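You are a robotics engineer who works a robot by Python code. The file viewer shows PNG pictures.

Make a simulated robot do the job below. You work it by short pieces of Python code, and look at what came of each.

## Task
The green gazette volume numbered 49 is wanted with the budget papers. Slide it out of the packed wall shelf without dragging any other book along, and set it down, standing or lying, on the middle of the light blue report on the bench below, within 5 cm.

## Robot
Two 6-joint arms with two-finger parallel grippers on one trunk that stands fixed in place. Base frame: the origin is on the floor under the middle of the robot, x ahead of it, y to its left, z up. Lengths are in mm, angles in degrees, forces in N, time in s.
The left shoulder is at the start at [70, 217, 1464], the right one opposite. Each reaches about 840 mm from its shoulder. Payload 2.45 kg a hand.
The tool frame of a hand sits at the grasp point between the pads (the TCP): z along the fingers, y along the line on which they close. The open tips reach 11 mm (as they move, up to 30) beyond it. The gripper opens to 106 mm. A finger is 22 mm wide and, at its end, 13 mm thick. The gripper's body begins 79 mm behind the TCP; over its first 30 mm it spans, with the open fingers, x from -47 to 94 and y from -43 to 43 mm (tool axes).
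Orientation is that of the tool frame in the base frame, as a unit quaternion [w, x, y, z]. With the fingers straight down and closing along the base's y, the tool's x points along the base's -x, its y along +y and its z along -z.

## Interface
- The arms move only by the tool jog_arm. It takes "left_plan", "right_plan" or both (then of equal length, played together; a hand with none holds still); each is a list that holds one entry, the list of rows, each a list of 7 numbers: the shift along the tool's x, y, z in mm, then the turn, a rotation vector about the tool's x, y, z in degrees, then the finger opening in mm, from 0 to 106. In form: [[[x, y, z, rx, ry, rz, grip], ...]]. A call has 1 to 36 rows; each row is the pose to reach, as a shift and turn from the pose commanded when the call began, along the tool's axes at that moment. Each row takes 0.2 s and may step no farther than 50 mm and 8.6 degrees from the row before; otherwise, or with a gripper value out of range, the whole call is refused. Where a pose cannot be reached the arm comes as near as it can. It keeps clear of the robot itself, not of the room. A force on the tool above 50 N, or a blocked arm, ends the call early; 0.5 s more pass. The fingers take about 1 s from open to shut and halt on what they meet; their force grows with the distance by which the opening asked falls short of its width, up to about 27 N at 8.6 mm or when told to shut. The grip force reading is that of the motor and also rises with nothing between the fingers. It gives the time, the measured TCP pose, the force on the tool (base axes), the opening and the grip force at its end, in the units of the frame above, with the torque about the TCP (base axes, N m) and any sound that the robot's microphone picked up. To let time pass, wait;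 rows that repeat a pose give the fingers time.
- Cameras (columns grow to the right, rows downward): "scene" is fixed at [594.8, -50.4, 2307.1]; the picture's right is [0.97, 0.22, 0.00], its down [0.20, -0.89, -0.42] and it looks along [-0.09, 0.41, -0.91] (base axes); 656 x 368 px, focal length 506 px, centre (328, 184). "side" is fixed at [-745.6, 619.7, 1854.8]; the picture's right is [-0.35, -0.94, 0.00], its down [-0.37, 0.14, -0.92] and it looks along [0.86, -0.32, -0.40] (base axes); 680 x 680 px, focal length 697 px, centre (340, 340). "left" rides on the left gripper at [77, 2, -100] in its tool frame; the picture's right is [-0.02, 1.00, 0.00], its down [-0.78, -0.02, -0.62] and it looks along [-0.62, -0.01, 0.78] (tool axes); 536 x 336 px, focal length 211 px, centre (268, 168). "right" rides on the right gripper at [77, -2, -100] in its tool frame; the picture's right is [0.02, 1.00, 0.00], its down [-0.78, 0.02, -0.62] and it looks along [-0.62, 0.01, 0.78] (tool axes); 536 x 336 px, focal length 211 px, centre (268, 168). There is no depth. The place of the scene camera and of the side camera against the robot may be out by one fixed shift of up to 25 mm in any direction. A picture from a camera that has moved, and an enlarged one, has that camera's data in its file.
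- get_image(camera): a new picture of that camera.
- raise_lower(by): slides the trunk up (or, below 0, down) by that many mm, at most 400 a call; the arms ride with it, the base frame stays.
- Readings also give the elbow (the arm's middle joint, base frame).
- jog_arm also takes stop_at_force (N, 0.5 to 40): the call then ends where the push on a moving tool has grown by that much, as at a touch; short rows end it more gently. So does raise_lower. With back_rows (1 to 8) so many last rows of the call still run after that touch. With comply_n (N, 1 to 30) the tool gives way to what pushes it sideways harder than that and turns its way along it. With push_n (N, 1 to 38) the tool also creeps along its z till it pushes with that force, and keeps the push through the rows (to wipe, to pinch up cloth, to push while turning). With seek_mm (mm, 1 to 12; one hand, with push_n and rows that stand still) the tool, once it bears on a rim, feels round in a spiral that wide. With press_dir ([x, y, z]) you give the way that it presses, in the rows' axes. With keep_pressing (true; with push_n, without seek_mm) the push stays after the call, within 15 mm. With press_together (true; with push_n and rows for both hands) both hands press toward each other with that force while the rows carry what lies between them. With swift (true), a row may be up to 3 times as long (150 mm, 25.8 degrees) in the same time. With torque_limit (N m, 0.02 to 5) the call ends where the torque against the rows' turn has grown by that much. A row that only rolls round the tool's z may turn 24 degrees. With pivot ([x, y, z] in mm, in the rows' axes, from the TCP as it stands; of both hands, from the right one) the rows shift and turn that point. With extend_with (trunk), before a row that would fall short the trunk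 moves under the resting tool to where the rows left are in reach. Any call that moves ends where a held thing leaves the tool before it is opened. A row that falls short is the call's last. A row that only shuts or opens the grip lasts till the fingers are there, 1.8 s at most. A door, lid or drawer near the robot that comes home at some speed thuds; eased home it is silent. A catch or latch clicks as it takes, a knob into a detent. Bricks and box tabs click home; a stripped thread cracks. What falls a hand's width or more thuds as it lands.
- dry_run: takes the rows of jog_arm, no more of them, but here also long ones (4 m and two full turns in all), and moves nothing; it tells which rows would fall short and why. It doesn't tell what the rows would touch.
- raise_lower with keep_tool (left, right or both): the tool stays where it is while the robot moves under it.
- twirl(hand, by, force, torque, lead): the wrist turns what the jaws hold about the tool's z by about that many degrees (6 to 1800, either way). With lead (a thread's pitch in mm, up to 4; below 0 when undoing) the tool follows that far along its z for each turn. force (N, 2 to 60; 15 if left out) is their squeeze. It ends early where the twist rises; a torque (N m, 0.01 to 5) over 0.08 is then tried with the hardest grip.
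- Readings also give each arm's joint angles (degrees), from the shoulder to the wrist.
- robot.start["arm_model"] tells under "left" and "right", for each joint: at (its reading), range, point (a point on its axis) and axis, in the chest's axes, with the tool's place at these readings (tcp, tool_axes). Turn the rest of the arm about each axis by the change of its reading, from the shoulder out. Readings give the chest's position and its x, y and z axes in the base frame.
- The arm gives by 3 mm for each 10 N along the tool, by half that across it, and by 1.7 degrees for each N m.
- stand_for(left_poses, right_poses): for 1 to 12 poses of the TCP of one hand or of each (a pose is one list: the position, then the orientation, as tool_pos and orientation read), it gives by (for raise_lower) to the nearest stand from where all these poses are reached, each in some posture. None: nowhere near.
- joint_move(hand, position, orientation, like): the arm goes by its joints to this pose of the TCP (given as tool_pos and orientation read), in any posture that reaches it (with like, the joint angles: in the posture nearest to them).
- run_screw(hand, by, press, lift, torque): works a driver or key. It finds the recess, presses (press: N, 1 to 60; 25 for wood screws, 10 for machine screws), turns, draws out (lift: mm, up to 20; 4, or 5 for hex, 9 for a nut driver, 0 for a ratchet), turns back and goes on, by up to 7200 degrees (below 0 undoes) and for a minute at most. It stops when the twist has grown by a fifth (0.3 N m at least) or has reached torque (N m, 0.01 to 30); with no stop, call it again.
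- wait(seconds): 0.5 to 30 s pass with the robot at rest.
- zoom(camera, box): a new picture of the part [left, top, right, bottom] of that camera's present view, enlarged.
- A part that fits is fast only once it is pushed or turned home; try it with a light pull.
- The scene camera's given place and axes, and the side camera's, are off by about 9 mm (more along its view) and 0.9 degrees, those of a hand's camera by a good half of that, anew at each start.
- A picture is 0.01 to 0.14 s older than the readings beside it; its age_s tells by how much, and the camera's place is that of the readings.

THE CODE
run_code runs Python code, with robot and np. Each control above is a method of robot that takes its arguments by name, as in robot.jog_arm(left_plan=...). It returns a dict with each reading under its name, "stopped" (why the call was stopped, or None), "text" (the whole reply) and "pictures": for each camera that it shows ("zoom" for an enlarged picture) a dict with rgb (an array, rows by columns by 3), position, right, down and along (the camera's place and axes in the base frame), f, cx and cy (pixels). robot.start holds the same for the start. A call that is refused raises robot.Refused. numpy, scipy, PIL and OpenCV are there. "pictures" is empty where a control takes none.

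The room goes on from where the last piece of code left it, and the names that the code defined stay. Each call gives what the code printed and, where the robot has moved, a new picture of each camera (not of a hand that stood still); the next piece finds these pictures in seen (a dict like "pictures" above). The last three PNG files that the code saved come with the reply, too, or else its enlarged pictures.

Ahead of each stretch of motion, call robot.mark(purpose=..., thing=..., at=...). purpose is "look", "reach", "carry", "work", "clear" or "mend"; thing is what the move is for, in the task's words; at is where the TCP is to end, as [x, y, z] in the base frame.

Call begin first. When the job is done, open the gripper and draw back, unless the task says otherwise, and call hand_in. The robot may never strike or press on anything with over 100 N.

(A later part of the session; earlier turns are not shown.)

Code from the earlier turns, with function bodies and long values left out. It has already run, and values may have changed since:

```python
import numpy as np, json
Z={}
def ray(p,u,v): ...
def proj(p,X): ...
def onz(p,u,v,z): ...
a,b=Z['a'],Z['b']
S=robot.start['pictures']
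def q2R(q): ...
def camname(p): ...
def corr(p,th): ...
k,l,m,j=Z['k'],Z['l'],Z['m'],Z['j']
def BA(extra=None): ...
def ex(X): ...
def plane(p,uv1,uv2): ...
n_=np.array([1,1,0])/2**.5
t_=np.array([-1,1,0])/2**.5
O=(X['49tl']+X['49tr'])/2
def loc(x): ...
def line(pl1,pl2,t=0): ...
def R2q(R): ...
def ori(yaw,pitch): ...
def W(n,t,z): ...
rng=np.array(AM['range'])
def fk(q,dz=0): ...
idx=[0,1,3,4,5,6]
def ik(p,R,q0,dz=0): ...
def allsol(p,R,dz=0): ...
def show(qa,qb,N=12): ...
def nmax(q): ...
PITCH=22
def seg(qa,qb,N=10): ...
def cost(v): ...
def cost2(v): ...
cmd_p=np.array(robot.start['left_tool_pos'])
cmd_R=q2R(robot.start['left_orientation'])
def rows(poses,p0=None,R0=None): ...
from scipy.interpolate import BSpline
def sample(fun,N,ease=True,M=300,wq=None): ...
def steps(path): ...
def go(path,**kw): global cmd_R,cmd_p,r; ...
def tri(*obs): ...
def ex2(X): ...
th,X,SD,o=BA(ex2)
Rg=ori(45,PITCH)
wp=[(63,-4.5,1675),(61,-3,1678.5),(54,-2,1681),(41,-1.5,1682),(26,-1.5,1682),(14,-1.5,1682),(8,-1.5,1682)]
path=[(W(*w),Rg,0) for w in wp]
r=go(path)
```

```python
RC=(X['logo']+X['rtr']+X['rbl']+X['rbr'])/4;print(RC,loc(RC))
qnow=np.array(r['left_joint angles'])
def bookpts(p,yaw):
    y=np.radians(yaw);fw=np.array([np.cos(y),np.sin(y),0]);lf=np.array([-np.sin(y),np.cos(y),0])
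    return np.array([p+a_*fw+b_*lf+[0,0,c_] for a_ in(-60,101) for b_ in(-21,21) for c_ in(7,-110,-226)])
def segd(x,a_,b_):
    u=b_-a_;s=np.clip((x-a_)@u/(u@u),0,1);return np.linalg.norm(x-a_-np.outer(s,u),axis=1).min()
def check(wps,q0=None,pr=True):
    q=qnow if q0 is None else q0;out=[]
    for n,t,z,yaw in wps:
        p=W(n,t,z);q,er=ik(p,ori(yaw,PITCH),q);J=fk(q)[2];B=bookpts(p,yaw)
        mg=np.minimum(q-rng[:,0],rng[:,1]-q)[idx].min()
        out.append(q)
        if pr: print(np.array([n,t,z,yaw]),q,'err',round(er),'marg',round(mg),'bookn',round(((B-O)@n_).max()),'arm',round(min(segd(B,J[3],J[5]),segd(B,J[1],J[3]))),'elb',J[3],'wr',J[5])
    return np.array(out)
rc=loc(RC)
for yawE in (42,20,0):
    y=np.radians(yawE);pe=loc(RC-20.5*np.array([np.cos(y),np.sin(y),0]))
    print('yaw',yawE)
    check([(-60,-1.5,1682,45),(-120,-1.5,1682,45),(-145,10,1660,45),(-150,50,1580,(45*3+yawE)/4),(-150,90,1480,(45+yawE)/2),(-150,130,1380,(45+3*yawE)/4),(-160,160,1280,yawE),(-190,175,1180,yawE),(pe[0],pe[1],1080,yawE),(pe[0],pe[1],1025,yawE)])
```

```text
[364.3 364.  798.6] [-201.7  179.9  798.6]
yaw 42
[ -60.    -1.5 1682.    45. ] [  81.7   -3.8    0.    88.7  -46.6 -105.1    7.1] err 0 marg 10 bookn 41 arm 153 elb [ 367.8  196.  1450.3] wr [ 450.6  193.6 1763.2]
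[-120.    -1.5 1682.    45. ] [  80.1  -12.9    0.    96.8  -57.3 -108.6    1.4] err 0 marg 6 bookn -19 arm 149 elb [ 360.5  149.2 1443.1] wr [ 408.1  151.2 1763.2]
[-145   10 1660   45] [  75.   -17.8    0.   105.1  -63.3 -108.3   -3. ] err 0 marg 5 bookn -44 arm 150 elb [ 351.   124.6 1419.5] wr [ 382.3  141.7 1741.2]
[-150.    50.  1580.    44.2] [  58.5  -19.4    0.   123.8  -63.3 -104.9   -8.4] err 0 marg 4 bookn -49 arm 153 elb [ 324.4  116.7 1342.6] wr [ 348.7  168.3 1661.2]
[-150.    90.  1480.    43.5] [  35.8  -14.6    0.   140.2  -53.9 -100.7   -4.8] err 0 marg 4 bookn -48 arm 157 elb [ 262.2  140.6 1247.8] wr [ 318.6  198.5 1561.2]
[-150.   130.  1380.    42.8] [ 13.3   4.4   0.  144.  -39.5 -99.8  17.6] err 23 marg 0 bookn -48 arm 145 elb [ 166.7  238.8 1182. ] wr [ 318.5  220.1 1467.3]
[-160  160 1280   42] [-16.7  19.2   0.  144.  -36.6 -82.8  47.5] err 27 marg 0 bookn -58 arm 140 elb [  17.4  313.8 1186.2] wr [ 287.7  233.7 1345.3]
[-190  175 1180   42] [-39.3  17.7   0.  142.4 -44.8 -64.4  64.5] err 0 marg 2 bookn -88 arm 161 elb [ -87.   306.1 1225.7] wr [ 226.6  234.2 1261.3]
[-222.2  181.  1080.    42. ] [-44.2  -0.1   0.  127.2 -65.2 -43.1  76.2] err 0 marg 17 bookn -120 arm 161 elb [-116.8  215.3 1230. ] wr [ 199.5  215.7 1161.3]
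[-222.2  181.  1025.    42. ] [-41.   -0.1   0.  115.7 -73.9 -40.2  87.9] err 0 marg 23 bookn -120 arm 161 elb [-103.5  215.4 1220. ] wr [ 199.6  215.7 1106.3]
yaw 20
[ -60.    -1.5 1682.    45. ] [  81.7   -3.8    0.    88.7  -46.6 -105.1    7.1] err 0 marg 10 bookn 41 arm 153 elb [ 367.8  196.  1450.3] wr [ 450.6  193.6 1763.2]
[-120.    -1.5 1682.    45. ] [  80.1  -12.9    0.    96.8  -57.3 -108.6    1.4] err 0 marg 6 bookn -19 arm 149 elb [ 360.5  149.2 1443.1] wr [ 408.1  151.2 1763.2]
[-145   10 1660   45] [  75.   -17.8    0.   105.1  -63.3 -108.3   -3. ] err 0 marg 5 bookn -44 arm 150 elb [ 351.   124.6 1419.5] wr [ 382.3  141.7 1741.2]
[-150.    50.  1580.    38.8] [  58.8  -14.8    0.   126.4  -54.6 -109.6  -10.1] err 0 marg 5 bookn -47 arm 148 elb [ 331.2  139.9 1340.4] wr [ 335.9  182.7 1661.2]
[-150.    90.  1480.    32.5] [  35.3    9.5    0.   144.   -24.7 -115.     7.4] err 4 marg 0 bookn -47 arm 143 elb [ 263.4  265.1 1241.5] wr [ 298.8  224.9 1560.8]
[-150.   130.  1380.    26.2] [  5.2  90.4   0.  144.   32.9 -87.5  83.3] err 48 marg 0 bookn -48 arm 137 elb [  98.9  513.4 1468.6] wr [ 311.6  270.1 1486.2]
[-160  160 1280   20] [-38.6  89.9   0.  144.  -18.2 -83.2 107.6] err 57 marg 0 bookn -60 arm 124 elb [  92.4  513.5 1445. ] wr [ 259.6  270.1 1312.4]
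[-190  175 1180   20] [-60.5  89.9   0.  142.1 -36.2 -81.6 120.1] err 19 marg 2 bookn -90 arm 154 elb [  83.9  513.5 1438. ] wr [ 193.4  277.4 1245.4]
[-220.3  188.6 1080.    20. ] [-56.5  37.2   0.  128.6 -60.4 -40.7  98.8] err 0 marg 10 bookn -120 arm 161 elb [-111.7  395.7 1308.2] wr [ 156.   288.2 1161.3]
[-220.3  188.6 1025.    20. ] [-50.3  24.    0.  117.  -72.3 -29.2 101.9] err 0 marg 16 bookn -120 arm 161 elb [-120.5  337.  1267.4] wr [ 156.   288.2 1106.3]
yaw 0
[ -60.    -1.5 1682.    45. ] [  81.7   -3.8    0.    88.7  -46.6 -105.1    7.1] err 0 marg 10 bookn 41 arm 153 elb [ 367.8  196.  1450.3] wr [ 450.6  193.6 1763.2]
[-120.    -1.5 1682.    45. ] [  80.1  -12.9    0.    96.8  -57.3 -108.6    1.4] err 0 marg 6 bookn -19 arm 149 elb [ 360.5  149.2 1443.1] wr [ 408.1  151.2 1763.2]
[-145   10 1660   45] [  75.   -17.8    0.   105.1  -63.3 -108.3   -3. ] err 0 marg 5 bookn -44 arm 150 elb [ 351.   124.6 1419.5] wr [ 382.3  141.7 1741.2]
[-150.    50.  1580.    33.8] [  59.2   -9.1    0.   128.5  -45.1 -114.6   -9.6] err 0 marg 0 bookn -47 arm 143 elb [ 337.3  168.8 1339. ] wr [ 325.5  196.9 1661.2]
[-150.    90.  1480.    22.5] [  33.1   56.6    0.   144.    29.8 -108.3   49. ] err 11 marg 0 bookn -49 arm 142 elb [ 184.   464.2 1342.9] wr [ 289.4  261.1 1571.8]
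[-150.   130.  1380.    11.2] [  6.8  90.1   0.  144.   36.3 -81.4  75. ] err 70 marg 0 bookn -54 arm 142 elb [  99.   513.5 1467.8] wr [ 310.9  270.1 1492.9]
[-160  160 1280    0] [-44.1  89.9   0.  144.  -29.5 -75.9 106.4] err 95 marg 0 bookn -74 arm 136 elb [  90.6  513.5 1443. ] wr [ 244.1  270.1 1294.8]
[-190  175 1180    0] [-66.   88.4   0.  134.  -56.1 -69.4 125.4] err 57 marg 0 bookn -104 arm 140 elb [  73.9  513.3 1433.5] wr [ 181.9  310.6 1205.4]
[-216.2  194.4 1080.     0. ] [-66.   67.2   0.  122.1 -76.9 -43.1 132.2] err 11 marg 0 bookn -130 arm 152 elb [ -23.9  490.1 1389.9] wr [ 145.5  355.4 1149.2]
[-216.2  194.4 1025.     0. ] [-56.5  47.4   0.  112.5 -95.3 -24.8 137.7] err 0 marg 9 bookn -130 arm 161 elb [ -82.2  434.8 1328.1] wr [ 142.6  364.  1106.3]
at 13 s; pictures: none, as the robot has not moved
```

```python
sc,sd=corr(S['scene'],th),corr(S['side'],th)
hub,e1=tri((sc,425,303),(sd,272,376));hd,e2=tri((sc,460,340),(sd,293,335))
print('hub',hub,loc(hub),e1,'handle',hd,loc(hd),e2)
for uv in ((376,295),(395,262),(425,257),(474,310)): print(loc(onz(sc,*uv,hub[2])))
for uv in ((328,302),(420,243)): print('base',loc(onz(sc,*uv,820)))
y=np.radians(42);pe=loc(RC-20.5*np.array([np.cos(y),np.sin(y),0]))
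ctrlW=np.array([(8,-1.5,1682,45),(-50,-1.5,1682,45),(-110,-1.5,1682,45),(-146,-1.5,1682,45),(-148,15,1640,43),(-146,35,1540,41),(-144,42,1430,41),(-142,48,1340,42),(-150,95,1250,42),(-195,160,1170,42),(pe[0],pe[1],1110,42),(pe[0],pe[1],1048,42)])
nC=len(ctrlW);spW=BSpline(np.r_[[0]*3,np.linspace(0,1,nC-2),[1]*3],ctrlW,3)
def poseW(w): return W(*w[:3]),ori(w[3],PITCH)
ss,tot=sample(lambda s:poseW(spW(s)),34);print(tot)
Q=check([spW(s) for s in ss])
path=[(*poseW(spW(s)),0) for s in ss]
print(steps(path).max(0),np.abs(np.diff(Q,axis=0)).max(0))
print(robot.dry_run(left_plan=[rows(path)])['text'])
```

```text
hub [ 734.   240.2 1089.4] [ -27.9 -169.  1089.4] [0.3, 0.3] handle [ 811.   160.8 1157.8] [ -29.6 -279.5 1157.8] [1.0, 1.0]
[-116.1  -91.2 1089.4]
[ -30.4  -48.5 1089.4]
[  40.   -77.5 1089.4]
[  61.1 -243.7 1089.4]
base [-195.1    3.   820. ]
base [139.4   6.3 820. ]
16.569601385025326
[  -2.4   -1.5 1682.    45. ] [ 84.3   2.7   0.   78.6 -39.1 -99.2  11.7] err 0 marg 16 bookn 99 arm 157 elb [ 368.4  229.8 1463.8] wr [ 491.3  234.3 1763.2]
[ -22.    -1.5 1682.    45. ] [  83.2    0.7    0.    82.4  -41.3 -101.5   10.2] err 0 marg 14 bookn 79 arm 156 elb [ 368.7  219.5 1458.3] wr [ 477.4  220.5 1763.2]
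[ -48.1   -1.5 1682.    45. ] [  82.1   -2.3    0.    86.8  -44.8 -104.1    8.1] err 0 marg 11 bookn 53 arm 154 elb [ 368.3  203.8 1452.5] wr [ 459.   202.  1763.2]
[ -74.2   -1.5 1682.    45. ] [  81.2   -5.8    0.    90.8  -48.8 -106.2    5.8] err 0 marg 9 bookn 27 arm 152 elb [ 366.8  185.9 1448. ] wr [ 440.5  183.6 1763.2]
[-100.3   -1.5 1682.    45. ] [  80.5   -9.7    0.    94.4  -53.5 -107.8    3.3] err 0 marg 7 bookn 1 arm 150 elb [ 363.9  165.8 1444.8] wr [ 422.1  165.1 1763.2]
[-126.3   -1.1 1681.1   45. ] [  79.7  -14.     0.    97.7  -58.6 -108.7    0.7] err 0 marg 6 bookn -25 arm 149 elb [ 359.   143.6 1441.7] wr [ 403.3  147.1 1762.3]
[-144.7    4.5 1666.4   44.3] [  76.4  -17.6    0.   103.5  -62.3 -108.6   -2.5] err 0 marg 5 bookn -43 arm 149 elb [ 352.2  125.5 1425.9] wr [ 384.6  139.8 1747.6]
[-147.2   12.5 1641.7   43.3] [  71.3  -18.7    0.   109.6  -62.6 -107.6   -4.6] err 0 marg 4 bookn -46 arm 151 elb [ 346.1  120.2 1401.6] wr [ 374.9  146.  1723. ]
[-147.3   19.  1616.5   42.6] [  66.1  -19.6    0.   114.7  -62.4 -106.1   -5.9] err 0 marg 3 bookn -45 arm 152 elb [ 338.   116.1 1377.5] wr [ 368.7  152.4 1697.7]
[-147.    24.3 1590.9   42.1] [  60.8  -20.5    0.   119.3  -62.1 -104.2   -6.5] err 0 marg 2 bookn -45 arm 153 elb [ 327.4  111.5 1353.9] wr [ 363.8  157.8 1672.2]
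[-146.5   28.9 1565.3   41.7] [  55.4  -21.6    0.   123.3  -61.6 -101.8   -6.7] err 0 marg 1 bookn -44 arm 155 elb [ 314.1  106.3 1331. ] wr [ 359.8  162.5 1646.5]
[-146.    32.7 1539.4   41.3] [ 49.7 -22.8   0.  126.9 -61.  -98.9  -6.5] err 0 marg 0 bookn -44 arm 157 elb [ 298.1  100.4 1309.2] wr [ 356.8  166.3 1620.7]
[-145.5   35.7 1513.5   41.2] [ 44.3 -23.    0.  129.8 -59.4 -96.5  -5.6] err 2 marg 0 bookn -43 arm 158 elb [ 282.1   99.5 1288.6] wr [ 354.8  171.4 1595.7]
[-145.    38.  1487.5   41.1] [ 38.7 -23.    0.  132.3 -57.5 -94.   -4.2] err 3 marg 0 bookn -43 arm 157 elb [ 264.2   99.5 1268.8] wr [ 353.4  175.8 1570.5]
[-144.6   40.  1461.5   41.1] [ 33.1 -23.    0.  134.2 -55.8 -91.   -2.4] err 5 marg 0 bookn -42 arm 157 elb [ 244.    99.5 1250.6] wr [ 352.4  179.2 1544.9]
[-144.    41.7 1435.5   41.2] [ 27.3 -23.    0.  135.7 -54.2 -87.5  -0.1] err 6 marg 0 bookn -42 arm 157 elb [ 221.8   99.5 1234.2] wr [ 351.8  181.6 1519. ]
[-143.5   43.5 1409.5   41.3] [ 21.6 -23.    0.  136.6 -52.9 -83.7   2.5] err 6 marg 0 bookn -41 arm 157 elb [ 198.1   99.5 1220.2] wr [ 351.2  183.2 1492.8]
[-143.2   46.1 1383.5   41.5] [ 16.  -23.    0.  137.2 -51.9 -79.6   5.4] err 5 marg 0 bookn -41 arm 157 elb [ 173.4   99.5 1208.7] wr [ 350.   184.2 1466.4]
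[-143.3   50.4 1357.8   41.7] [ 10.3 -23.    0.  137.6 -51.3 -75.3   8.5] err 4 marg 0 bookn -41 arm 158 elb [ 147.8   99.5 1199.7] wr [ 347.3  184.8 1440. ]
[-143.9   57.1 1332.6   41.9] [  4.7 -23.    0.  137.9 -51.1 -71.   11.7] err 1 marg 0 bookn -42 arm 160 elb [ 121.6   99.5 1193.3] wr [ 342.2  185.3 1414.1]
[-145.5   66.6 1308.3   42. ] [ -0.6 -20.6   0.  138.4 -49.7 -68.5  15.8] err 0 marg 2 bookn -44 arm 161 elb [  96.1  111.1 1185. ] wr [ 334.6  189.  1389.6]
[-148.4   78.  1285.1   42. ] [ -5.9 -16.4   0.  138.9 -47.6 -67.1  20.9] err 0 marg 5 bookn -46 arm 161 elb [  69.8  131.7 1176.9] wr [ 324.5  195.  1366.3]
[-153.    90.9 1262.8   42. ] [-11.3 -12.1   0.  139.5 -46.  -65.6  26.4] err 0 marg 4 bookn -51 arm 161 elb [  41.7  153.3 1172.8] wr [ 312.2  200.8 1344.1]
[-159.5  104.7 1241.7   42. ] [-16.8  -8.2   0.  140.  -45.1 -63.9  32.1] err 0 marg 4 bookn -58 arm 161 elb [  12.6  173.6 1173.4] wr [ 297.8  206.  1323. ]
[-167.8  119.  1221.5   42. ] [-22.5  -4.7   0.  140.4 -45.2 -61.8  38. ] err 0 marg 4 bookn -66 arm 161 elb [ -16.4  191.2 1178.5] wr [ 281.9  210.3 1302.7]
[-177.3  133.  1201.7   42. ] [-28.   -2.    0.  140.4 -46.2 -59.3  44.1] err 0 marg 4 bookn -75 arm 161 elb [ -44.   205.4 1187.4] wr [ 265.2  213.5 1282.9]
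[-187.5  146.4 1181.7   42. ] [-33.2  -0.1   0.  139.9 -48.1 -56.4  50.2] err 0 marg 4 bookn -86 arm 161 elb [ -68.7  215.2 1198.7] wr [ 248.6  215.7 1263. ]
[-197.9  158.4 1161.    42. ] [-37.8   0.7   0.  138.7 -51.  -53.1  56.1] err 0 marg 5 bookn -96 arm 161 elb [ -89.5  219.6 1210.7] wr [ 232.7  216.9 1242.3]
[-207.7  168.2 1138.9   42. ] [-41.4   0.7   0.  136.5 -54.8 -49.7  62. ] err 0 marg 8 bookn -106 arm 161 elb [-104.8  219.5 1221. ] wr [ 218.9  216.9 1220.2]
[-215.1  175.1 1114.9   42. ] [-43.4   0.4   0.  133.1 -59.  -46.5  67.9] err 0 marg 11 bookn -113 arm 161 elb [-113.5  217.6 1227.4] wr [ 208.7  216.5 1196.2]
[-219.8  179.  1089.6   42. ] [-44.    0.1   0.  128.8 -63.3 -44.   73.8] err 0 marg 15 bookn -118 arm 161 elb [-115.8  216.1 1229.2] wr [ 202.6  216.  1170.9]
[-221.6  180.6 1068.9   42. ] [-43.5  -0.1   0.  124.9 -66.8 -42.5  78.4] err 0 marg 19 bookn -120 arm 161 elb [-114.   215.5 1227.8] wr [ 200.3  215.8 1150.1]
[-222.1  181.  1054.5   42. ] [-42.9  -0.1   0.  122.  -69.1 -41.6  81.5] err 0 marg 22 bookn -120 arm 161 elb [-111.3  215.4 1225.8] wr [ 199.6  215.7 1135.8]
[-222.2  181.  1048.    42. ] [-42.5  -0.1   0.  120.6 -70.1 -41.2  82.9] err 0 marg 23 bookn -120 arm 161 elb [-109.8  215.4 1224.6] wr [ 199.6  215.7 1129.3]
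[26.1  0.9] [5.7 4.4 0.  6.  5.1 4.3 6.1]
left hand would fall short: row 10, 11, 12, 13, 14, 15, 16, 17, 18, 19, 20, 21, 22, 23, 24, 25, 26, 27, 28, 29, 30, 31, 32, 33, 34 (row 10: the arm would meet the robot's body; short by 16.0 mm and 0.0 degrees; another posture of the arm reaches the last pose; with extend_with the robot looks for a place from which the rows are in reach)
at 13 s; pictures: scene, side
```

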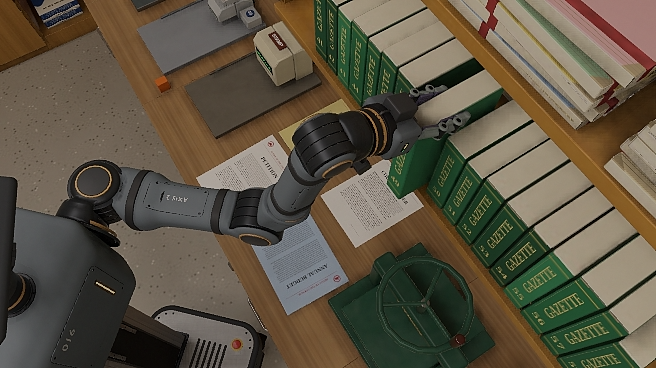

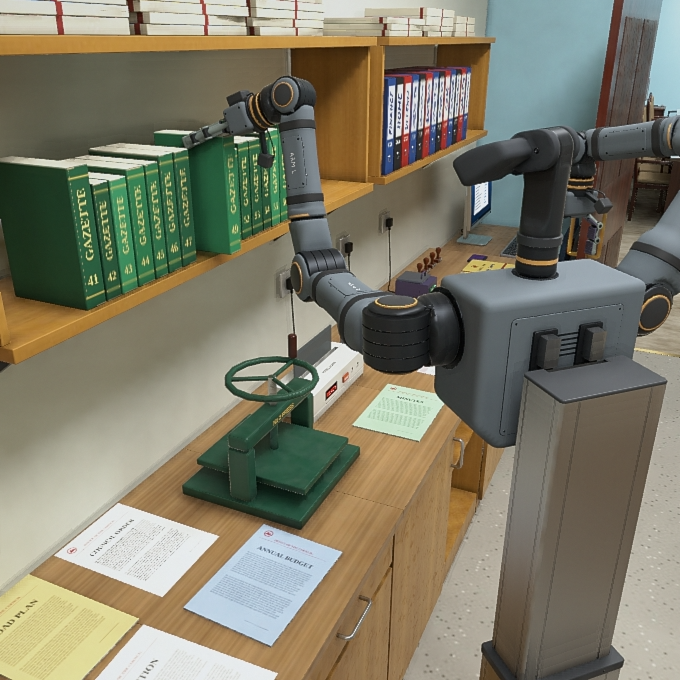

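```python
ctrlW=np.array([(8,-1.5,1682,45),(-50,-1.5,1682,45),(-110,-1.5,1682,45),(-150,-1.5,1682,45),(-148,65,1660,47),(-145,135,1570,57),(-141,185,1460,69),(-136,195,1350,70),(-140,185,1260,58),(-185,183,1170,46),(pe[0],pe[1],1110,42),(pe[0],pe[1],1048,42)])
spW=BSpline(np.r_[[0]*3,np.linspace(0,1,nC-2),[1]*3],ctrlW,3)
ss,tot=sample(lambda s:poseW(spW(s)),34);print(tot)
Q=check([spW(s) for s in ss])
path=[(*poseW(spW(s)),0) for s in ss]
print(steps(path).max(0),np.abs(np.diff(Q,axis=0)).max(0))
print(robot.dry_run(left_plan=[rows(path)])['text'])
```

```text
17.438067934989284
[  -3.    -1.5 1682.    45. ] [ 84.2   2.7   0.   78.7 -39.1 -99.2  11.7] err 0 marg 16 bookn 98 arm 157 elb [ 368.4  229.6 1463.6] wr [ 490.9  234.  1763.2]
[ -23.6   -1.5 1682.    45. ] [  83.2    0.5    0.    82.7  -41.5 -101.6   10.1] err 0 marg 13 bookn 77 arm 155 elb [ 368.7  218.6 1457.9] wr [ 476.3  219.4 1763.2]
[ -51.1   -1.5 1682.    45. ] [  82.    -2.7    0.    87.3  -45.2 -104.4    7.8] err 0 marg 11 bookn 50 arm 153 elb [ 368.2  201.9 1451.9] wr [ 456.9  200.  1763.2]
[ -78.5   -1.5 1682.    45. ] [  81.1   -6.4    0.    91.4  -49.6 -106.5    5.4] err 0 marg 8 bookn 22 arm 151 elb [ 366.4  182.8 1447.4] wr [ 437.5  180.6 1763.2]
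[-106.    -1.5 1682.    45. ] [  80.4  -10.6    0.    95.1  -54.5 -108.     2.7] err 0 marg 7 bookn -5 arm 150 elb [ 363.   161.2 1444.2] wr [ 418.1  161.1 1763.2]
[-133.1    1.3 1681.1   45.1] [  79.6  -15.1    0.    98.8  -60.  -109.    -0.3] err 0 marg 6 bookn -32 arm 149 elb [ 357.6  138.4 1441.1] wr [ 397.1  143.7 1762.3]
[-147.    22.2 1673.9   45.7] [  77.7  -16.3    0.   104.5  -63.1 -110.2   -4.3] err 0 marg 5 bookn -46 arm 148 elb [ 355.1  132.3 1432.3] wr [ 374.2  147.  1755.1]
[-148.3   46.8 1661.9   46.9] [  75.4  -14.8    0.   109.7  -63.7 -111.3   -7.2] err 0 marg 4 bookn -47 arm 146 elb [ 355.6  139.8 1420.1] wr [ 358.9  160.6 1743.1]
[-147.7   69.  1645.8   48.6] [  72.4  -13.1    0.   114.6  -64.3 -111.9   -9. ] err 0 marg 3 bookn -46 arm 145 elb [ 354.8  148.3 1404.3] wr [ 348.   172.7 1727. ]
[-146.9   88.4 1626.5   50.7] [  68.6  -11.7    0.   119.1  -65.  -111.9   -9.9] err 0 marg 3 bookn -44 arm 145 elb [ 351.9  155.7 1385.3] wr [ 340.5  182.2 1707.7]
[-146.2  105.8 1605.2   53.1] [  64.4  -10.2    0.   123.2  -65.7 -111.5   -9.8] err 0 marg 3 bookn -43 arm 145 elb [ 346.5  162.8 1364.1] wr [ 335.2  190.  1686.5]
[-145.4  121.6 1582.8   55.6] [  59.8   -8.7    0.   127.   -66.1 -111.1   -8.9] err 0 marg 4 bookn -42 arm 146 elb [ 338.7  170.6 1341.4] wr [ 331.7  196.6 1664. ]
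[-144.6  136.  1559.4   58.1] [  54.8   -7.     0.   130.4  -66.2 -110.6   -7. ] err 0 marg 4 bookn -41 arm 147 elb [ 328.   179.7 1317.7] wr [ 329.6  202.4 1640.6]
[-143.7  149.  1535.2   60.7] [  49.4   -4.8    0.   133.3  -65.8 -110.3   -4.2] err 0 marg 5 bookn -41 arm 147 elb [ 314.1  190.6 1293.5] wr [ 328.9  207.6 1616.5]
[-142.8  160.6 1510.4   63.2] [  43.7   -2.3    0.   135.8  -64.9 -110.3   -0.3] err 0 marg 5 bookn -40 arm 147 elb [ 296.7  203.7 1269.6] wr [ 329.   212.4 1591.6]
[-141.8  170.6 1484.8   65.4] [  37.8    0.6    0.   137.8  -63.4 -110.5    4.5] err 0 marg 4 bookn -40 arm 146 elb [ 275.4  218.9 1246.9] wr [ 329.7  216.7 1566. ]
[-140.8  178.7 1458.6   67.2] [  31.6    3.8    0.   139.4  -61.3 -110.8   10.2] err 0 marg 4 bookn -39 arm 145 elb [ 250.5  235.5 1226.5] wr [ 330.5  220.7 1539.8]
[-139.7  184.8 1431.8   68.5] [  25.2    7.     0.   140.5  -58.6 -111.    16.5] err 0 marg 3 bookn -39 arm 145 elb [ 222.4  252.1 1209.4] wr [ 330.9  224.1 1513.1]
[-138.6  188.8 1404.7   69. ] [  18.8   10.     0.   141.3  -55.6 -110.6   23.2] err 0 marg 3 bookn -38 arm 145 elb [ 192.3  267.4 1196.1] wr [ 330.5  227.1 1485.9]
[-137.8  191.1 1377.4   68.8] [  12.4   12.6    0.   141.9  -52.4 -109.4   29.9] err 0 marg 2 bookn -37 arm 146 elb [ 160.9  280.7 1186.6] wr [ 328.8  229.5 1458.6]
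[-137.5  191.7 1349.9   67.6] [   5.9   15.     0.   142.2  -49.2 -107.2   36.5] err 0 marg 2 bookn -36 arm 148 elb [ 128.7  292.6 1181. ] wr [ 324.9  231.6 1431.2]
[-138.   190.8 1322.5   65.5] [  -0.7   17.3    0.   142.5  -45.8 -104.    42.9] err 0 marg 2 bookn -36 arm 152 elb [  95.8  304.2 1179.4] wr [ 318.3  233.7 1403.7]
[-140.1  189.  1295.2   62.5] [ -7.5  19.4   0.  142.7 -42.9 -99.7  48.7] err 0 marg 1 bookn -37 arm 155 elb [  62.5  314.5 1181.7] wr [ 308.7  235.5 1376.4]
[-144.8  186.9 1268.2   59.1] [-14.3  20.7   0.  142.8 -41.3 -94.1  53.8] err 0 marg 1 bookn -42 arm 159 elb [  29.4  320.9 1186.8] wr [ 296.3  236.6 1349.5]
[-152.5  185.3 1241.9   55.6] [-21.   20.5   0.  142.7 -41.3 -87.5  57.7] err 0 marg 1 bookn -49 arm 161 elb [  -2.8  320.  1193.1] wr [ 281.6  236.6 1323.2]
[-162.9  184.2 1216.5   52.3] [-27.3  18.5   0.  142.2 -43.1 -79.9  60.4] err 0 marg 2 bookn -60 arm 161 elb [ -33.4  310.4 1199.5] wr [ 265.7  235.3 1297.8]
[-174.9  183.4 1191.9   49.3] [-32.8  15.1   0.  141.2 -45.9 -71.8  62.3] err 0 marg 3 bookn -73 arm 161 elb [ -61.3  293.1 1206.3] wr [ 249.7  232.8 1273.1]
[-188.1  182.8 1167.7   46.8] [-37.5  10.6   0.  139.5 -49.5 -63.4  63.8] err 0 marg 4 bookn -86 arm 161 elb [ -84.9  270.6 1213.8] wr [ 234.2  229.1 1249. ]
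[-201.1  182.1 1143.6   44.7] [-41.1   6.    0.  137.1 -53.7 -55.6  65.8] err 0 marg 7 bookn -100 arm 161 elb [-102.7  247.  1221.5] wr [ 220.2  224.5 1224.9]
[-211.7  181.6 1118.3   43.3] [-43.3   2.6   0.  133.7 -58.1 -49.2  69.1] err 0 marg 10 bookn -110 arm 161 elb [-112.9  229.2 1227.3] wr [ 209.5  220.2 1199.6]
[-218.6  181.2 1091.7   42.4] [-44.    0.7   0.  129.2 -62.8 -44.9  73.8] err 0 marg 15 bookn -117 arm 161 elb [-115.8  219.4 1229.3] wr [ 203.   217.3 1173. ]
[-221.4  181.  1070.    42.1] [-43.6   0.1   0.  125.1 -66.5 -42.7  78.2] err 0 marg 19 bookn -119 arm 161 elb [-114.2  216.2 1227.9] wr [ 200.3  216.1 1151.2]
[-222.1  181.  1054.9   42. ] [-42.9  -0.1   0.  122.1 -69.  -41.6  81.4] err 0 marg 22 bookn -120 arm 161 elb [-111.4  215.4 1225.8] wr [ 199.6  215.7 1136.2]
[-222.2  181.  1048.    42. ] [-42.5  -0.1   0.  120.6 -70.1 -41.2  82.9] err 0 marg 23 bookn -120 arm 161 elb [-109.8  215.4 1224.6] wr [ 199.6  215.7 1129.3]
[27.5  3.5] [6.9 4.6 0.  5.7 5.5 8.3 6.7]
every row is in reach
at 13 s; pictures: scene, side
```

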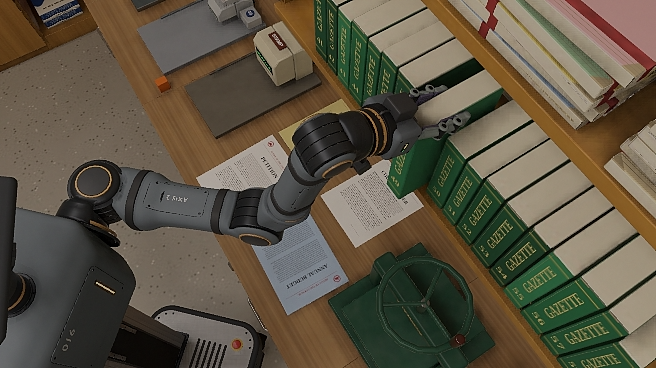

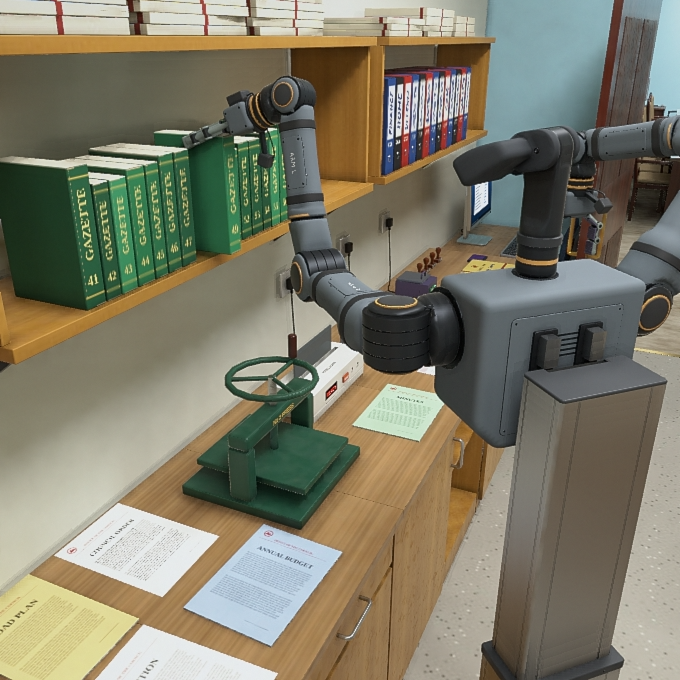

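```python
for uv in ((0,553),(680,249)): print('shelf edge',loc(onz(corr(k,th),*uv,1447.4)))
for uv in ((100,50),(370,368)): print('shelf edge sc',loc(onz(corr(l,th),*uv,1447.4)))
print('rear',loc(onz(corr(b,th),110,68,1680.2)),loc(onz(corr(b,th),165,57,1680.2)))
ctrlW=np.array([(8,-1.5,1682,45),(-50,-1.5,1682,45),(-110,-1.5,1682,45),(-152,-1.5,1682,45),(-149,65,1660,47),(-146,135,1570,57),(-143,185,1460,69),(-134,192,1350,70),(-128,180,1260,58),(-180,181,1165,46),(pe[0],pe[1],1105,42),(pe[0],pe[1],1045,42)])
spW=BSpline(np.r_[[0]*3,np.linspace(0,1,nC-2),[1]*3],ctrlW,3)
ss,tot=sample(lambda s:poseW(spW(s)),33)
Q=check([spW(s) for s in ss],pr=False);print(Q.min(0),Q.max(0))
print([(int(spW(s)[2]),int(((bookpts(W(*spW(s)[:3]),spW(s)[3])-O)@n_).max())) for s in ss])
path=[(*poseW(spW(s)),0) for s in ss]
print(steps(path).max(0));print(robot.dry_run(left_plan=[rows(path)])['text'])
```

```text
shelf edge [  -6.7  437.8 1447.4]
shelf edge [ -16.5  139.9 1447.4]
shelf edge sc [ -17.9  350.6 1447.4]
shelf edge sc [  -2.8   50.2 1447.4]
rear [ 167.3    9.3 1680.2] [ 169.4  -31.7 1680.2]
[ -43.7  -16.4    0.    78.8  -70.6 -111.8  -10.1] [ 84.2  21.7   0.  141.3 -39.2 -41.1  83.5]
[(1682, 97), (1682, 76), (1682, 47), (1682, 18), (1681, -9), (1680, -37), (1671, -47), (1658, -47), (1640, -46), (1619, -45), (1597, -43), (1573, -43), (1548, -42), (1523, -41), (1496, -41), (1469, -40), (1441, -39), (1413, -38), (1385, -36), (1356, -33), (1328, -31), (1299, -29), (1271, -32), (1243, -39), (1217, -50), (1192, -63), (1167, -79), (1143, -94), (1117, -107), (1090, -115), (1067, -119), (1052, -120), (1045, -120)]
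[28.6  3.6]
every row is in reach
at 13 s; pictures: scene, side
```

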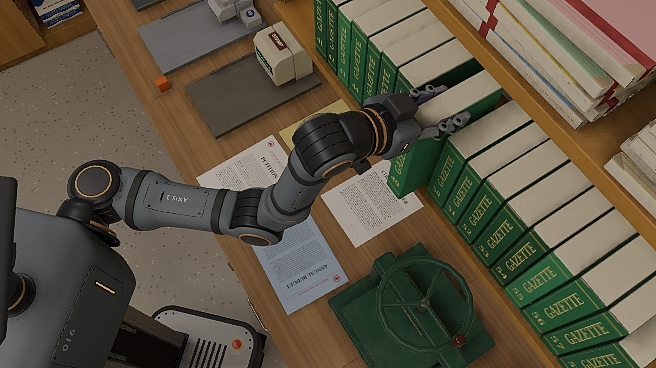

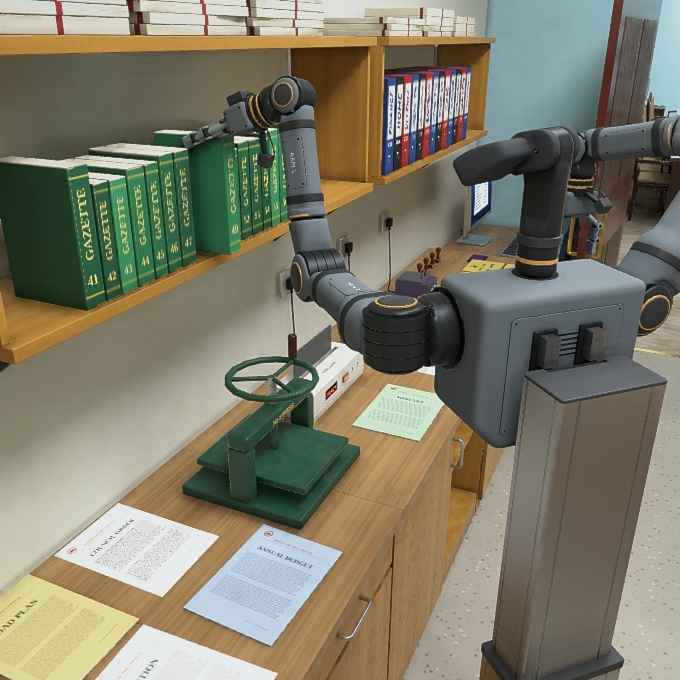

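```python
Z['u']=robot.zoom(camera='scene',box=[440,55,550,117])['pictures']['zoom']
Z['v']=robot.zoom(camera='scene',box=[330,70,480,250])['pictures']['zoom']
Z['w']=robot.zoom(camera='side',box=[150,210,265,325])['pictures']['zoom']
```

```text
at 13 s; pictures: 065_zoom.png, 066_zoom.png, 067_zoom.png
```

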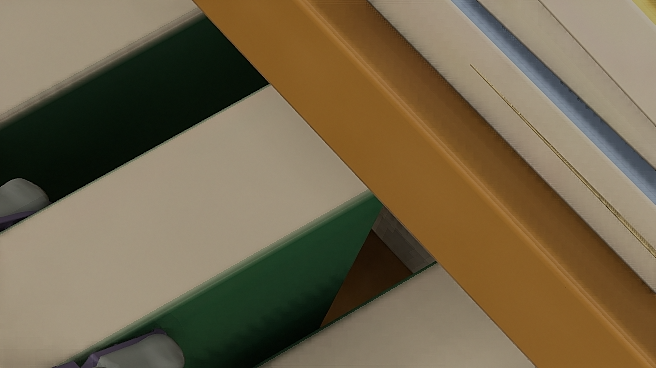

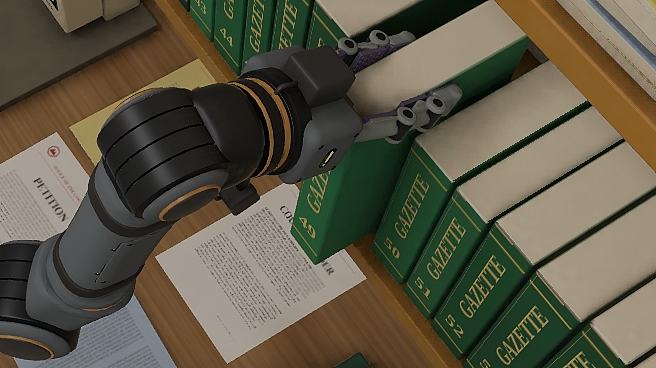

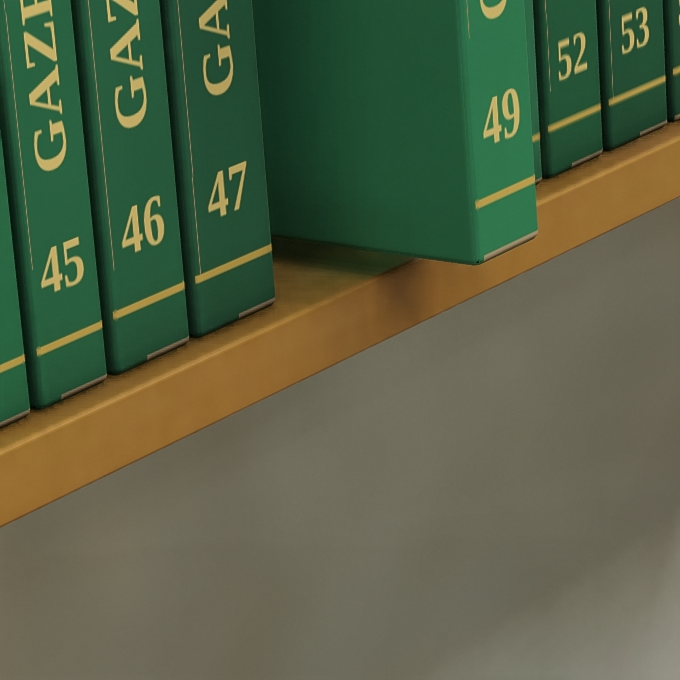

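```python
def onplane(p,u,v,nrm,x0):
    o_,d_=ray(corr(p,th),u,v);return o_+d_*((x0-o_)@nrm)/(d_@nrm)
for uv in ((381,207),(320,329)): print('rear edge (scene)',loc(onplane(Z['u'],*uv,t_,W(0,-1.8-20.5,0))))
for uv in ((45,125),(49,173)): print('rear edge (side)',loc(onplane(Z['t'],*uv,t_,W(0,-1.8+20.5,0))))
print('front bottom',loc(tri((corr(Z['v'],th),291,232),(corr(Z['w'],th),477,264))[0]),loc(tri((corr(Z['v'],th),314,265),(corr(Z['w'],th),538,236))[0]))
for uv in ((0,452),(410,262),(680,137)): print('shelf top edge',loc(onz(corr(Z['w'],th),*uv,1447)))
for uv in ((0,526),(680,197)): print('shelf bottom edge',loc(onz(corr(Z['w'],th),*uv,1425)))
for uv in ((352,252),(436,368)): print('shelf bottom edge sc',loc(onz(corr(Z['v'],th),*uv,1425)))
```

```text
rear edge (scene) [ 100.1  -22.3 1685.3]
rear edge (scene) [ 101.9  -22.3 1628.6]
rear edge (side) [ 108.6   18.7 1690. ]
rear edge (side) [ 109.2   18.7 1666. ]
front bottom [ -53.6   18.2 1457.3] [ -54.7  -19.3 1457.4]
shelf top edge [  -9.7  221.2 1447. ]
shelf top edge [ -11.8   -2.6 1447. ]
shelf top edge [ -13.6 -189.2 1447. ]
shelf bottom edge [ -11.6  227.3 1425. ]
shelf bottom edge [ -16.7 -182.1 1425. ]
shelf bottom edge sc [  -5.8  -18.1 1425. ]
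shelf bottom edge sc [  -9. -148. 1425.]
at 13 s; pictures: none, as the robot has not moved
```

```python
robot.mark(purpose='carry',thing='green gazette volume 49',at=path[-1][0].round().tolist())
r=go(path)
Z['x']=robot.zoom(camera='side',box=[160,380,420,660])['pictures']['zoom']
Z['y']=robot.zoom(camera='scene',box=[200,170,400,320])['pictures']['zoom']
```

```text
clock: 21.2
left_tool_pos: [350.3, 348.7, 1045.6]
left_orientation: [0.523, -0.295, 0.774, 0.2]
left_wrist_force: [0.5, 0.1, -9.0]
left_torque: [-0.17, 0.15, -0.04]
left_opening: 40.8
left_gripper_force: 26.8
left_joint angles: [-43.0, -0.3, 0.0, 120.5, -71.2, -40.7, 83.8]
left_elbow: [-111.5, 216.4, 1225.9]
left joints allow a turn about the tool's z of: [250.0, -90.0]
trunk travel left (down, up): [-937.0, 3.0]
chest position: [2.3, -0.3, 1463.1]
chest axes: [[1.0, 0.0, -0.002], [0.0, 1.0, -0.0003], [0.002, 0.0003, 1.0]]
loc [-222.5  179.  1045.6] yaw/pitch/roll [41.8 21.9  0.1]
at 21 s; pictures: scene, left, side, 069_zoom.png, 070_zoom.png
```

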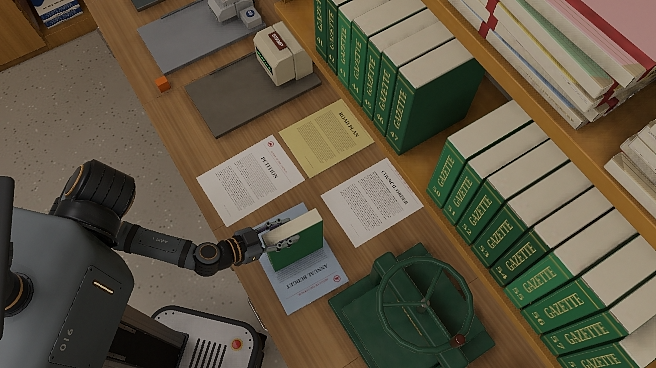

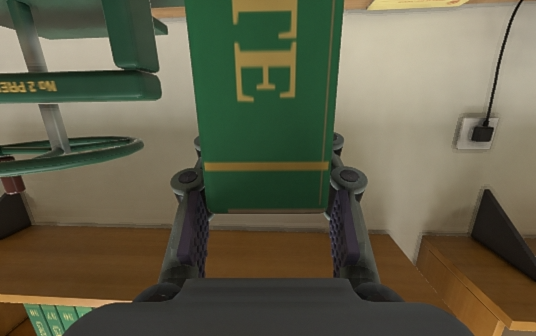

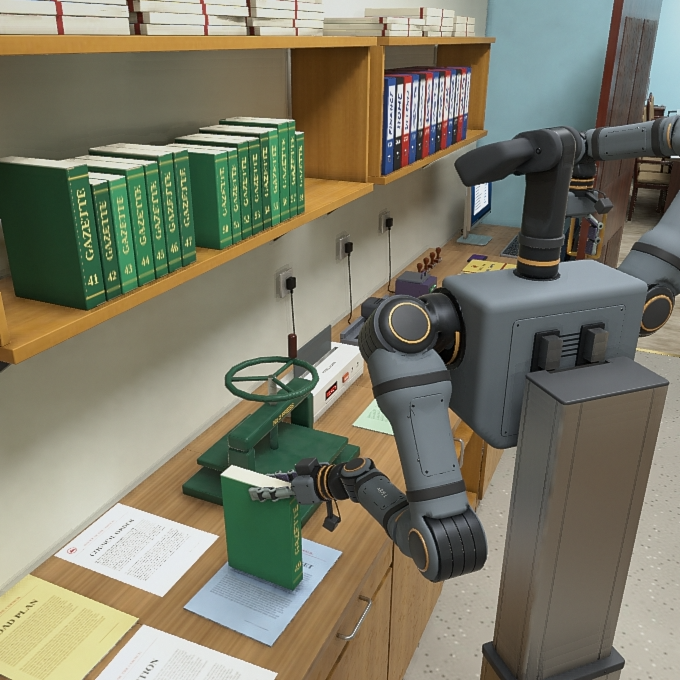

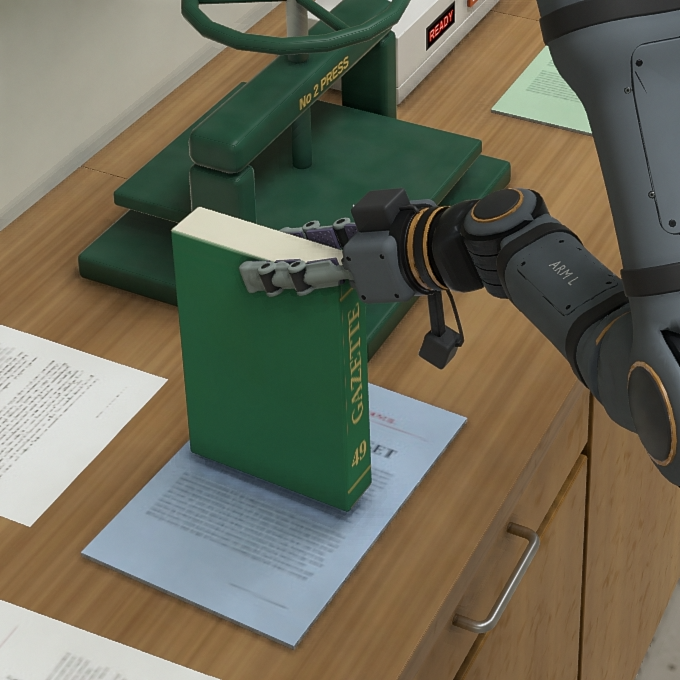

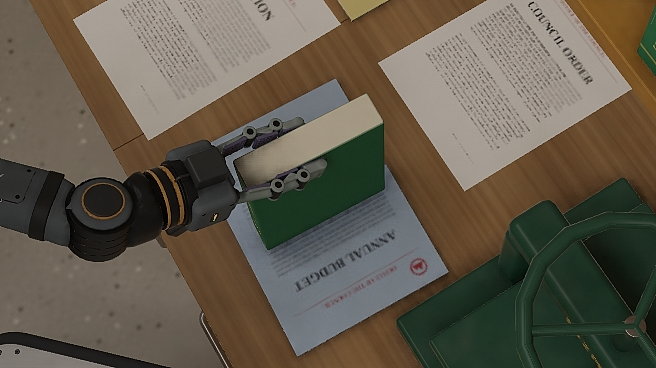

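```python
xs,ys=corr(Z['x'],th),corr(Z['y'],th)
pp={}
for nm,(u1,u2) in {'rear top L':((172,231),(367,94)),'rear top R':((199,207),(383,122)),'front bot R':((372,483),(268,250))}.items():
    x,e_=tri((xs,*u1),(ys,*u2));pp[nm]=x;print(nm,x,loc(x),e_)
Pn=np.array(r['left_tool_pos']);Rn=q2R(r['left_orientation'])
for nm,uv in (('front bot L',(348,512)),('rear bot L',(191,452)),('rear top L',(172,231))):
    x=onplane(Z['x'],*uv,Rn[:,1],Pn+20.5*Rn[:,1]);print(nm,x,loc(x))
for nm,uv in (('front bot R',(268,250)),('rear bot R',(385,189)),('rear top R',(383,122))):
    x=onplane(Z['y'],*uv,Rn[:,1],Pn-20.5*Rn[:,1]);print(nm,x,loc(x))
print('report',RC,loc(RC))
```

```text
rear top L [ 417.8  435.7 1046.8] [-113.2  192.7 1046.8] [0.8, 0.8]
rear top R [ 442.6  407.2 1048.4] [-115.9  155.1 1048.4] [0.8, 0.8]
front bot R [319.9 296.6 815. ] [-280.8  163.7  815. ] [0.1, 0.1]
front bot L [294.2 326.4 815. ] [-277.9  202.9  815. ]
rear bot L [416.4 435.5 812. ] [-114.3  193.7  812. ]
rear top L [ 417.8  436.5 1047.3] [-112.7  193.4 1047.3]
front bot R [320.8 295.2 820.9] [-281.1  162.   820.9]
rear bot R [442.  403.4 818.8] [-119.   152.9  818.8]
rear top R [ 443.   404.  1055.1] [-117.8  152.6 1055.1]
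report [364.3 364.  798.6] [-201.7  179.9  798.6]
at 21 s; pictures: none, as the robot has not moved
```

```python
w0=loc(cmd_p)
path=[(W(w0[0]-6*f_,w0[1]+1.5*f_,z),ori(42,PITCH-0.9*f_),0) for f_,z in ((.5,1041),(1,1037),(1,1034),(1,1031),(1,1028.5),(1,1026),(1,1023.5),(1,1021),(1,1018.5),(1,1016))]
robot.mark(purpose='carry',thing='green gazette volume 49',at=W(w0[0]-6,w0[1]+1.5,1026).round().tolist())
r=go(path,stop_at_force=6)
Z['x2']=robot.zoom(camera='side',box=[170,450,370,650])['pictures']['zoom']
```

```text
clock: 23.0
left_tool_pos: [343.6, 346.8, 1033.5]
left_orientation: [0.529, -0.293, 0.77, 0.203]
left_wrist_force: [0.6, 1.5, -4.9]
left_torque: [0.0, 0.01, 0.04]
left_opening: 40.8
left_gripper_force: 26.8
left_joint angles: [-43.2, -1.6, 0.0, 117.4, -77.4, -39.2, 89.5]
left_elbow: [-113.0, 208.9, 1228.4]
left joints allow a turn about the tool's z of: [260.0, -80.0]
trunk travel left (down, up): [-937.0, 3.0]
chest position: [2.3, -0.4, 1463.1]
chest axes: [[1.0, 0.0, -0.0019], [0.0, 1.0, -0.0001], [0.0019, 0.0001, 1.0]]
stopped in row 6 (left hand): the force on the tool changed by as much as was asked; the commanded pose now lies on the row's line, as far along as the tool got
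loc [-228.6  182.4 1033.5] yaw/pitch/roll [41.8 21.   0.2]
at 23 s; pictures: scene, left, side, 073_zoom.png
```

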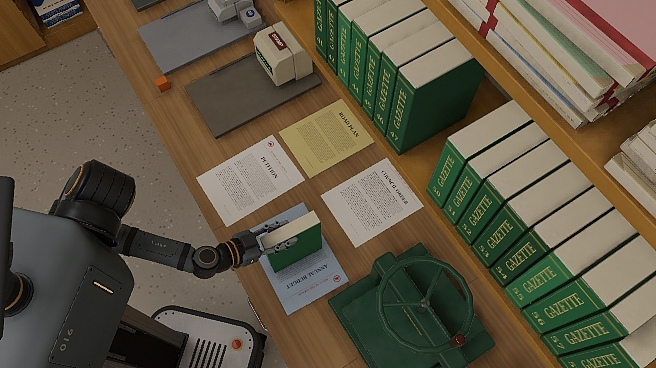

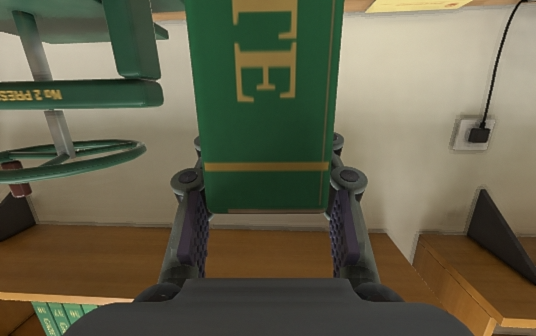

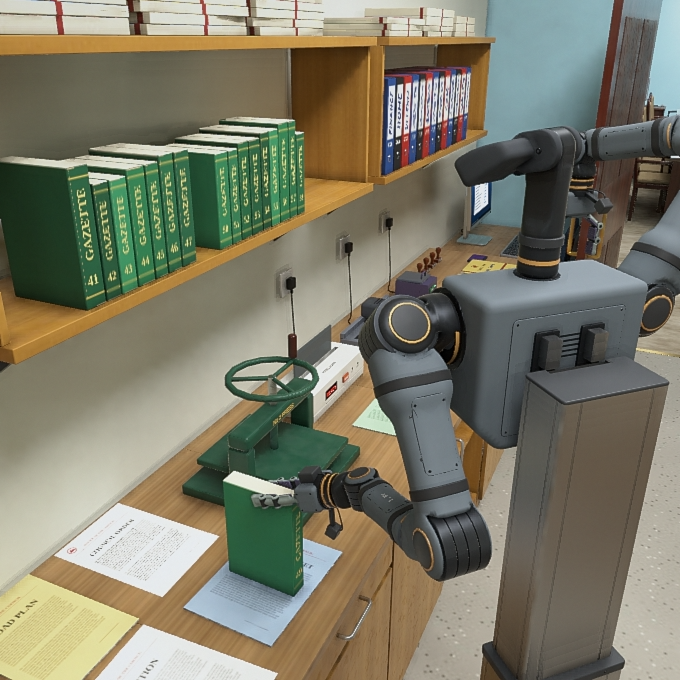

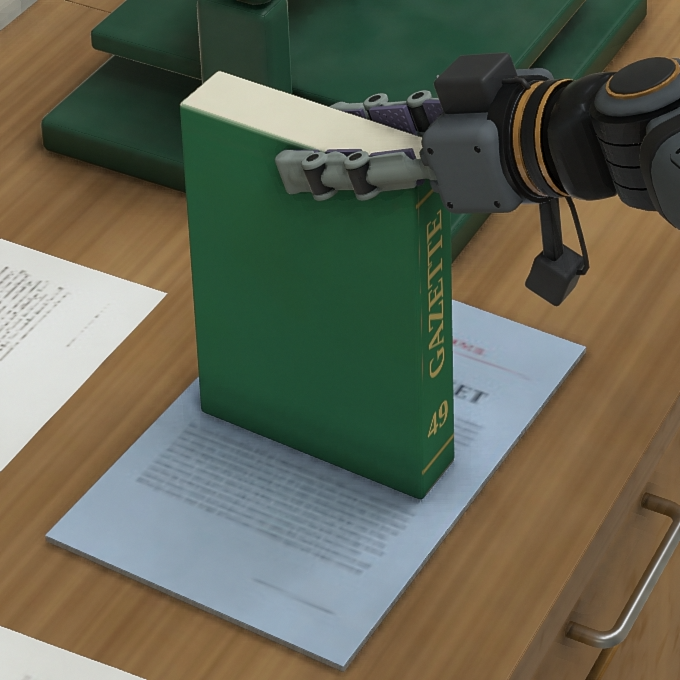

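```python
p0=cmd_p.copy();R0=cmd_R.copy();fw=np.array([np.cos(np.radians(42)),np.sin(np.radians(42)),0]);lf=np.array([-fw[1],fw[0],0])
def D(b_,l_,u_): return p0-b_*fw+l_*lf+[0,0,u_]
path=[(D(0,0,-1),R0,0),(D(0,0,-1),R0,76),(D(3,0,6),R0,80),(D(9,0,24),R0,84),(D(16,2,48),R0,88),(D(22,10,72),R0,90),(D(27,22,90),R0,90),(D(30,30,99),R0,90)]
dr=robot.dry_run(left_plan=[rows(path)])['text'];print(dr)
q=np.array(r['left_joint angles'])
for p,R_,g_ in path: q,er=ik(p,R_,q);print(q,round(er))
```

```text
every row is in reach
[-42.6  -1.4   0.  117.1 -76.8 -39.4  89. ] 0
[-42.6  -1.4   0.  117.1 -76.8 -39.4  89. ] 0
[-43.5  -2.1   0.  118.8 -76.4 -39.2  87.7] 0
[-45.6  -4.    0.  122.9 -75.1 -38.7  84.1] 0
[-48.4  -6.4   0.  128.3 -73.2 -37.9  79.3] 0
[-51.8  -6.9   0.  133.8 -70.5 -37.9  75.7] 0
[-55.4  -4.4   0.  138.2 -68.2 -39.6  75.3] 0
[-57.6  -1.7   0.  140.5 -67.2 -41.5  76.5] 0
at 23 s; pictures: scene, side
```

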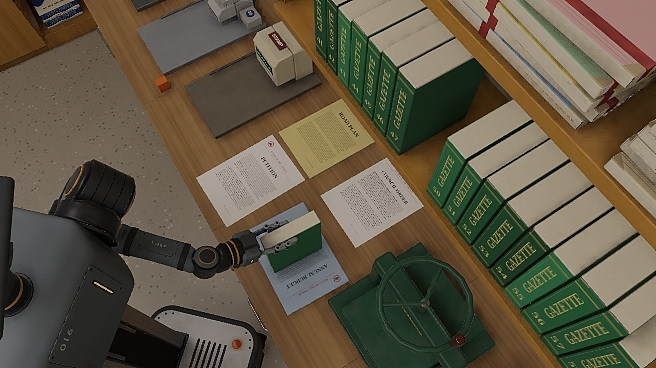

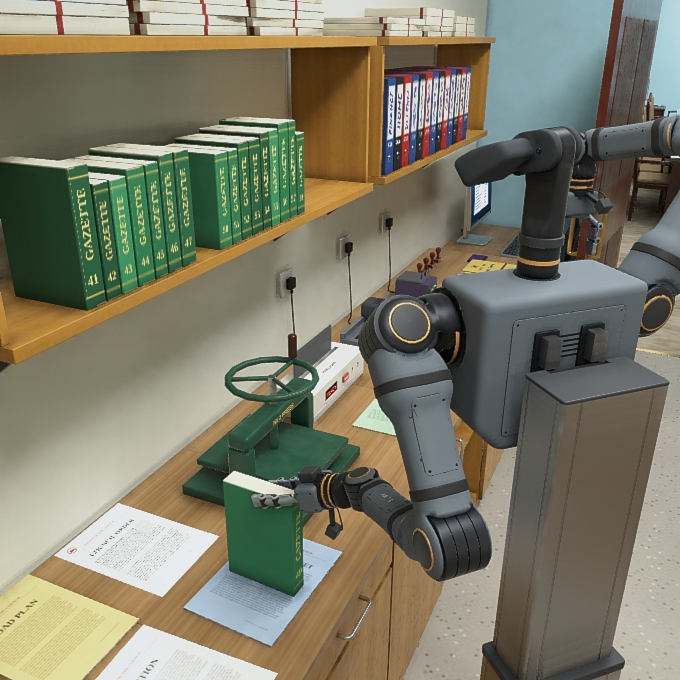

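```python
robot.mark(purpose='clear',thing='green gazette volume 49',at=path[-1][0].round().tolist())
r=go(path)
Z['f1']=robot.zoom(camera='side',box=[160,400,420,660])['pictures']['zoom']
Z['f2']=robot.zoom(camera='scene',box=[200,170,400,320])['pictures']['zoom']
Z['f3']=robot.zoom(camera='side',box=[0,90,320,330])['pictures']['zoom']
```

```text
clock: 26.6
left_tool_pos: [301.6, 349.8, 1131.8]
left_orientation: [0.527, -0.294, 0.771, 0.203]
left_wrist_force: [0.2, -1.0, 1.0]
left_torque: [0.0, -0.01, -0.02]
left_opening: 89.7
left_gripper_force: 0.0
left_joint angles: [-58.0, -1.4, 0.0, 140.6, -67.3, -41.7, 76.9]
left_elbow: [-165.1, 210.9, 1282.3]
left joints allow a turn about the tool's z of: [250.0, -90.0]
trunk travel left (down, up): [-937.0, 3.0]
chest position: [1.5, 0.2, 1464.0]
chest axes: [[1.0, 0.0, -0.0009], [0.0, 1.0, 0.0005], [0.0009, -0.0005, 1.0]]
loc [-256.1  214.2 1131.8] yaw/pitch/roll [41.9 21.2  0.2]
at 27 s; pictures: scene, left, side, 078_zoom.png, 079_zoom.png, 080_zoom.png
```

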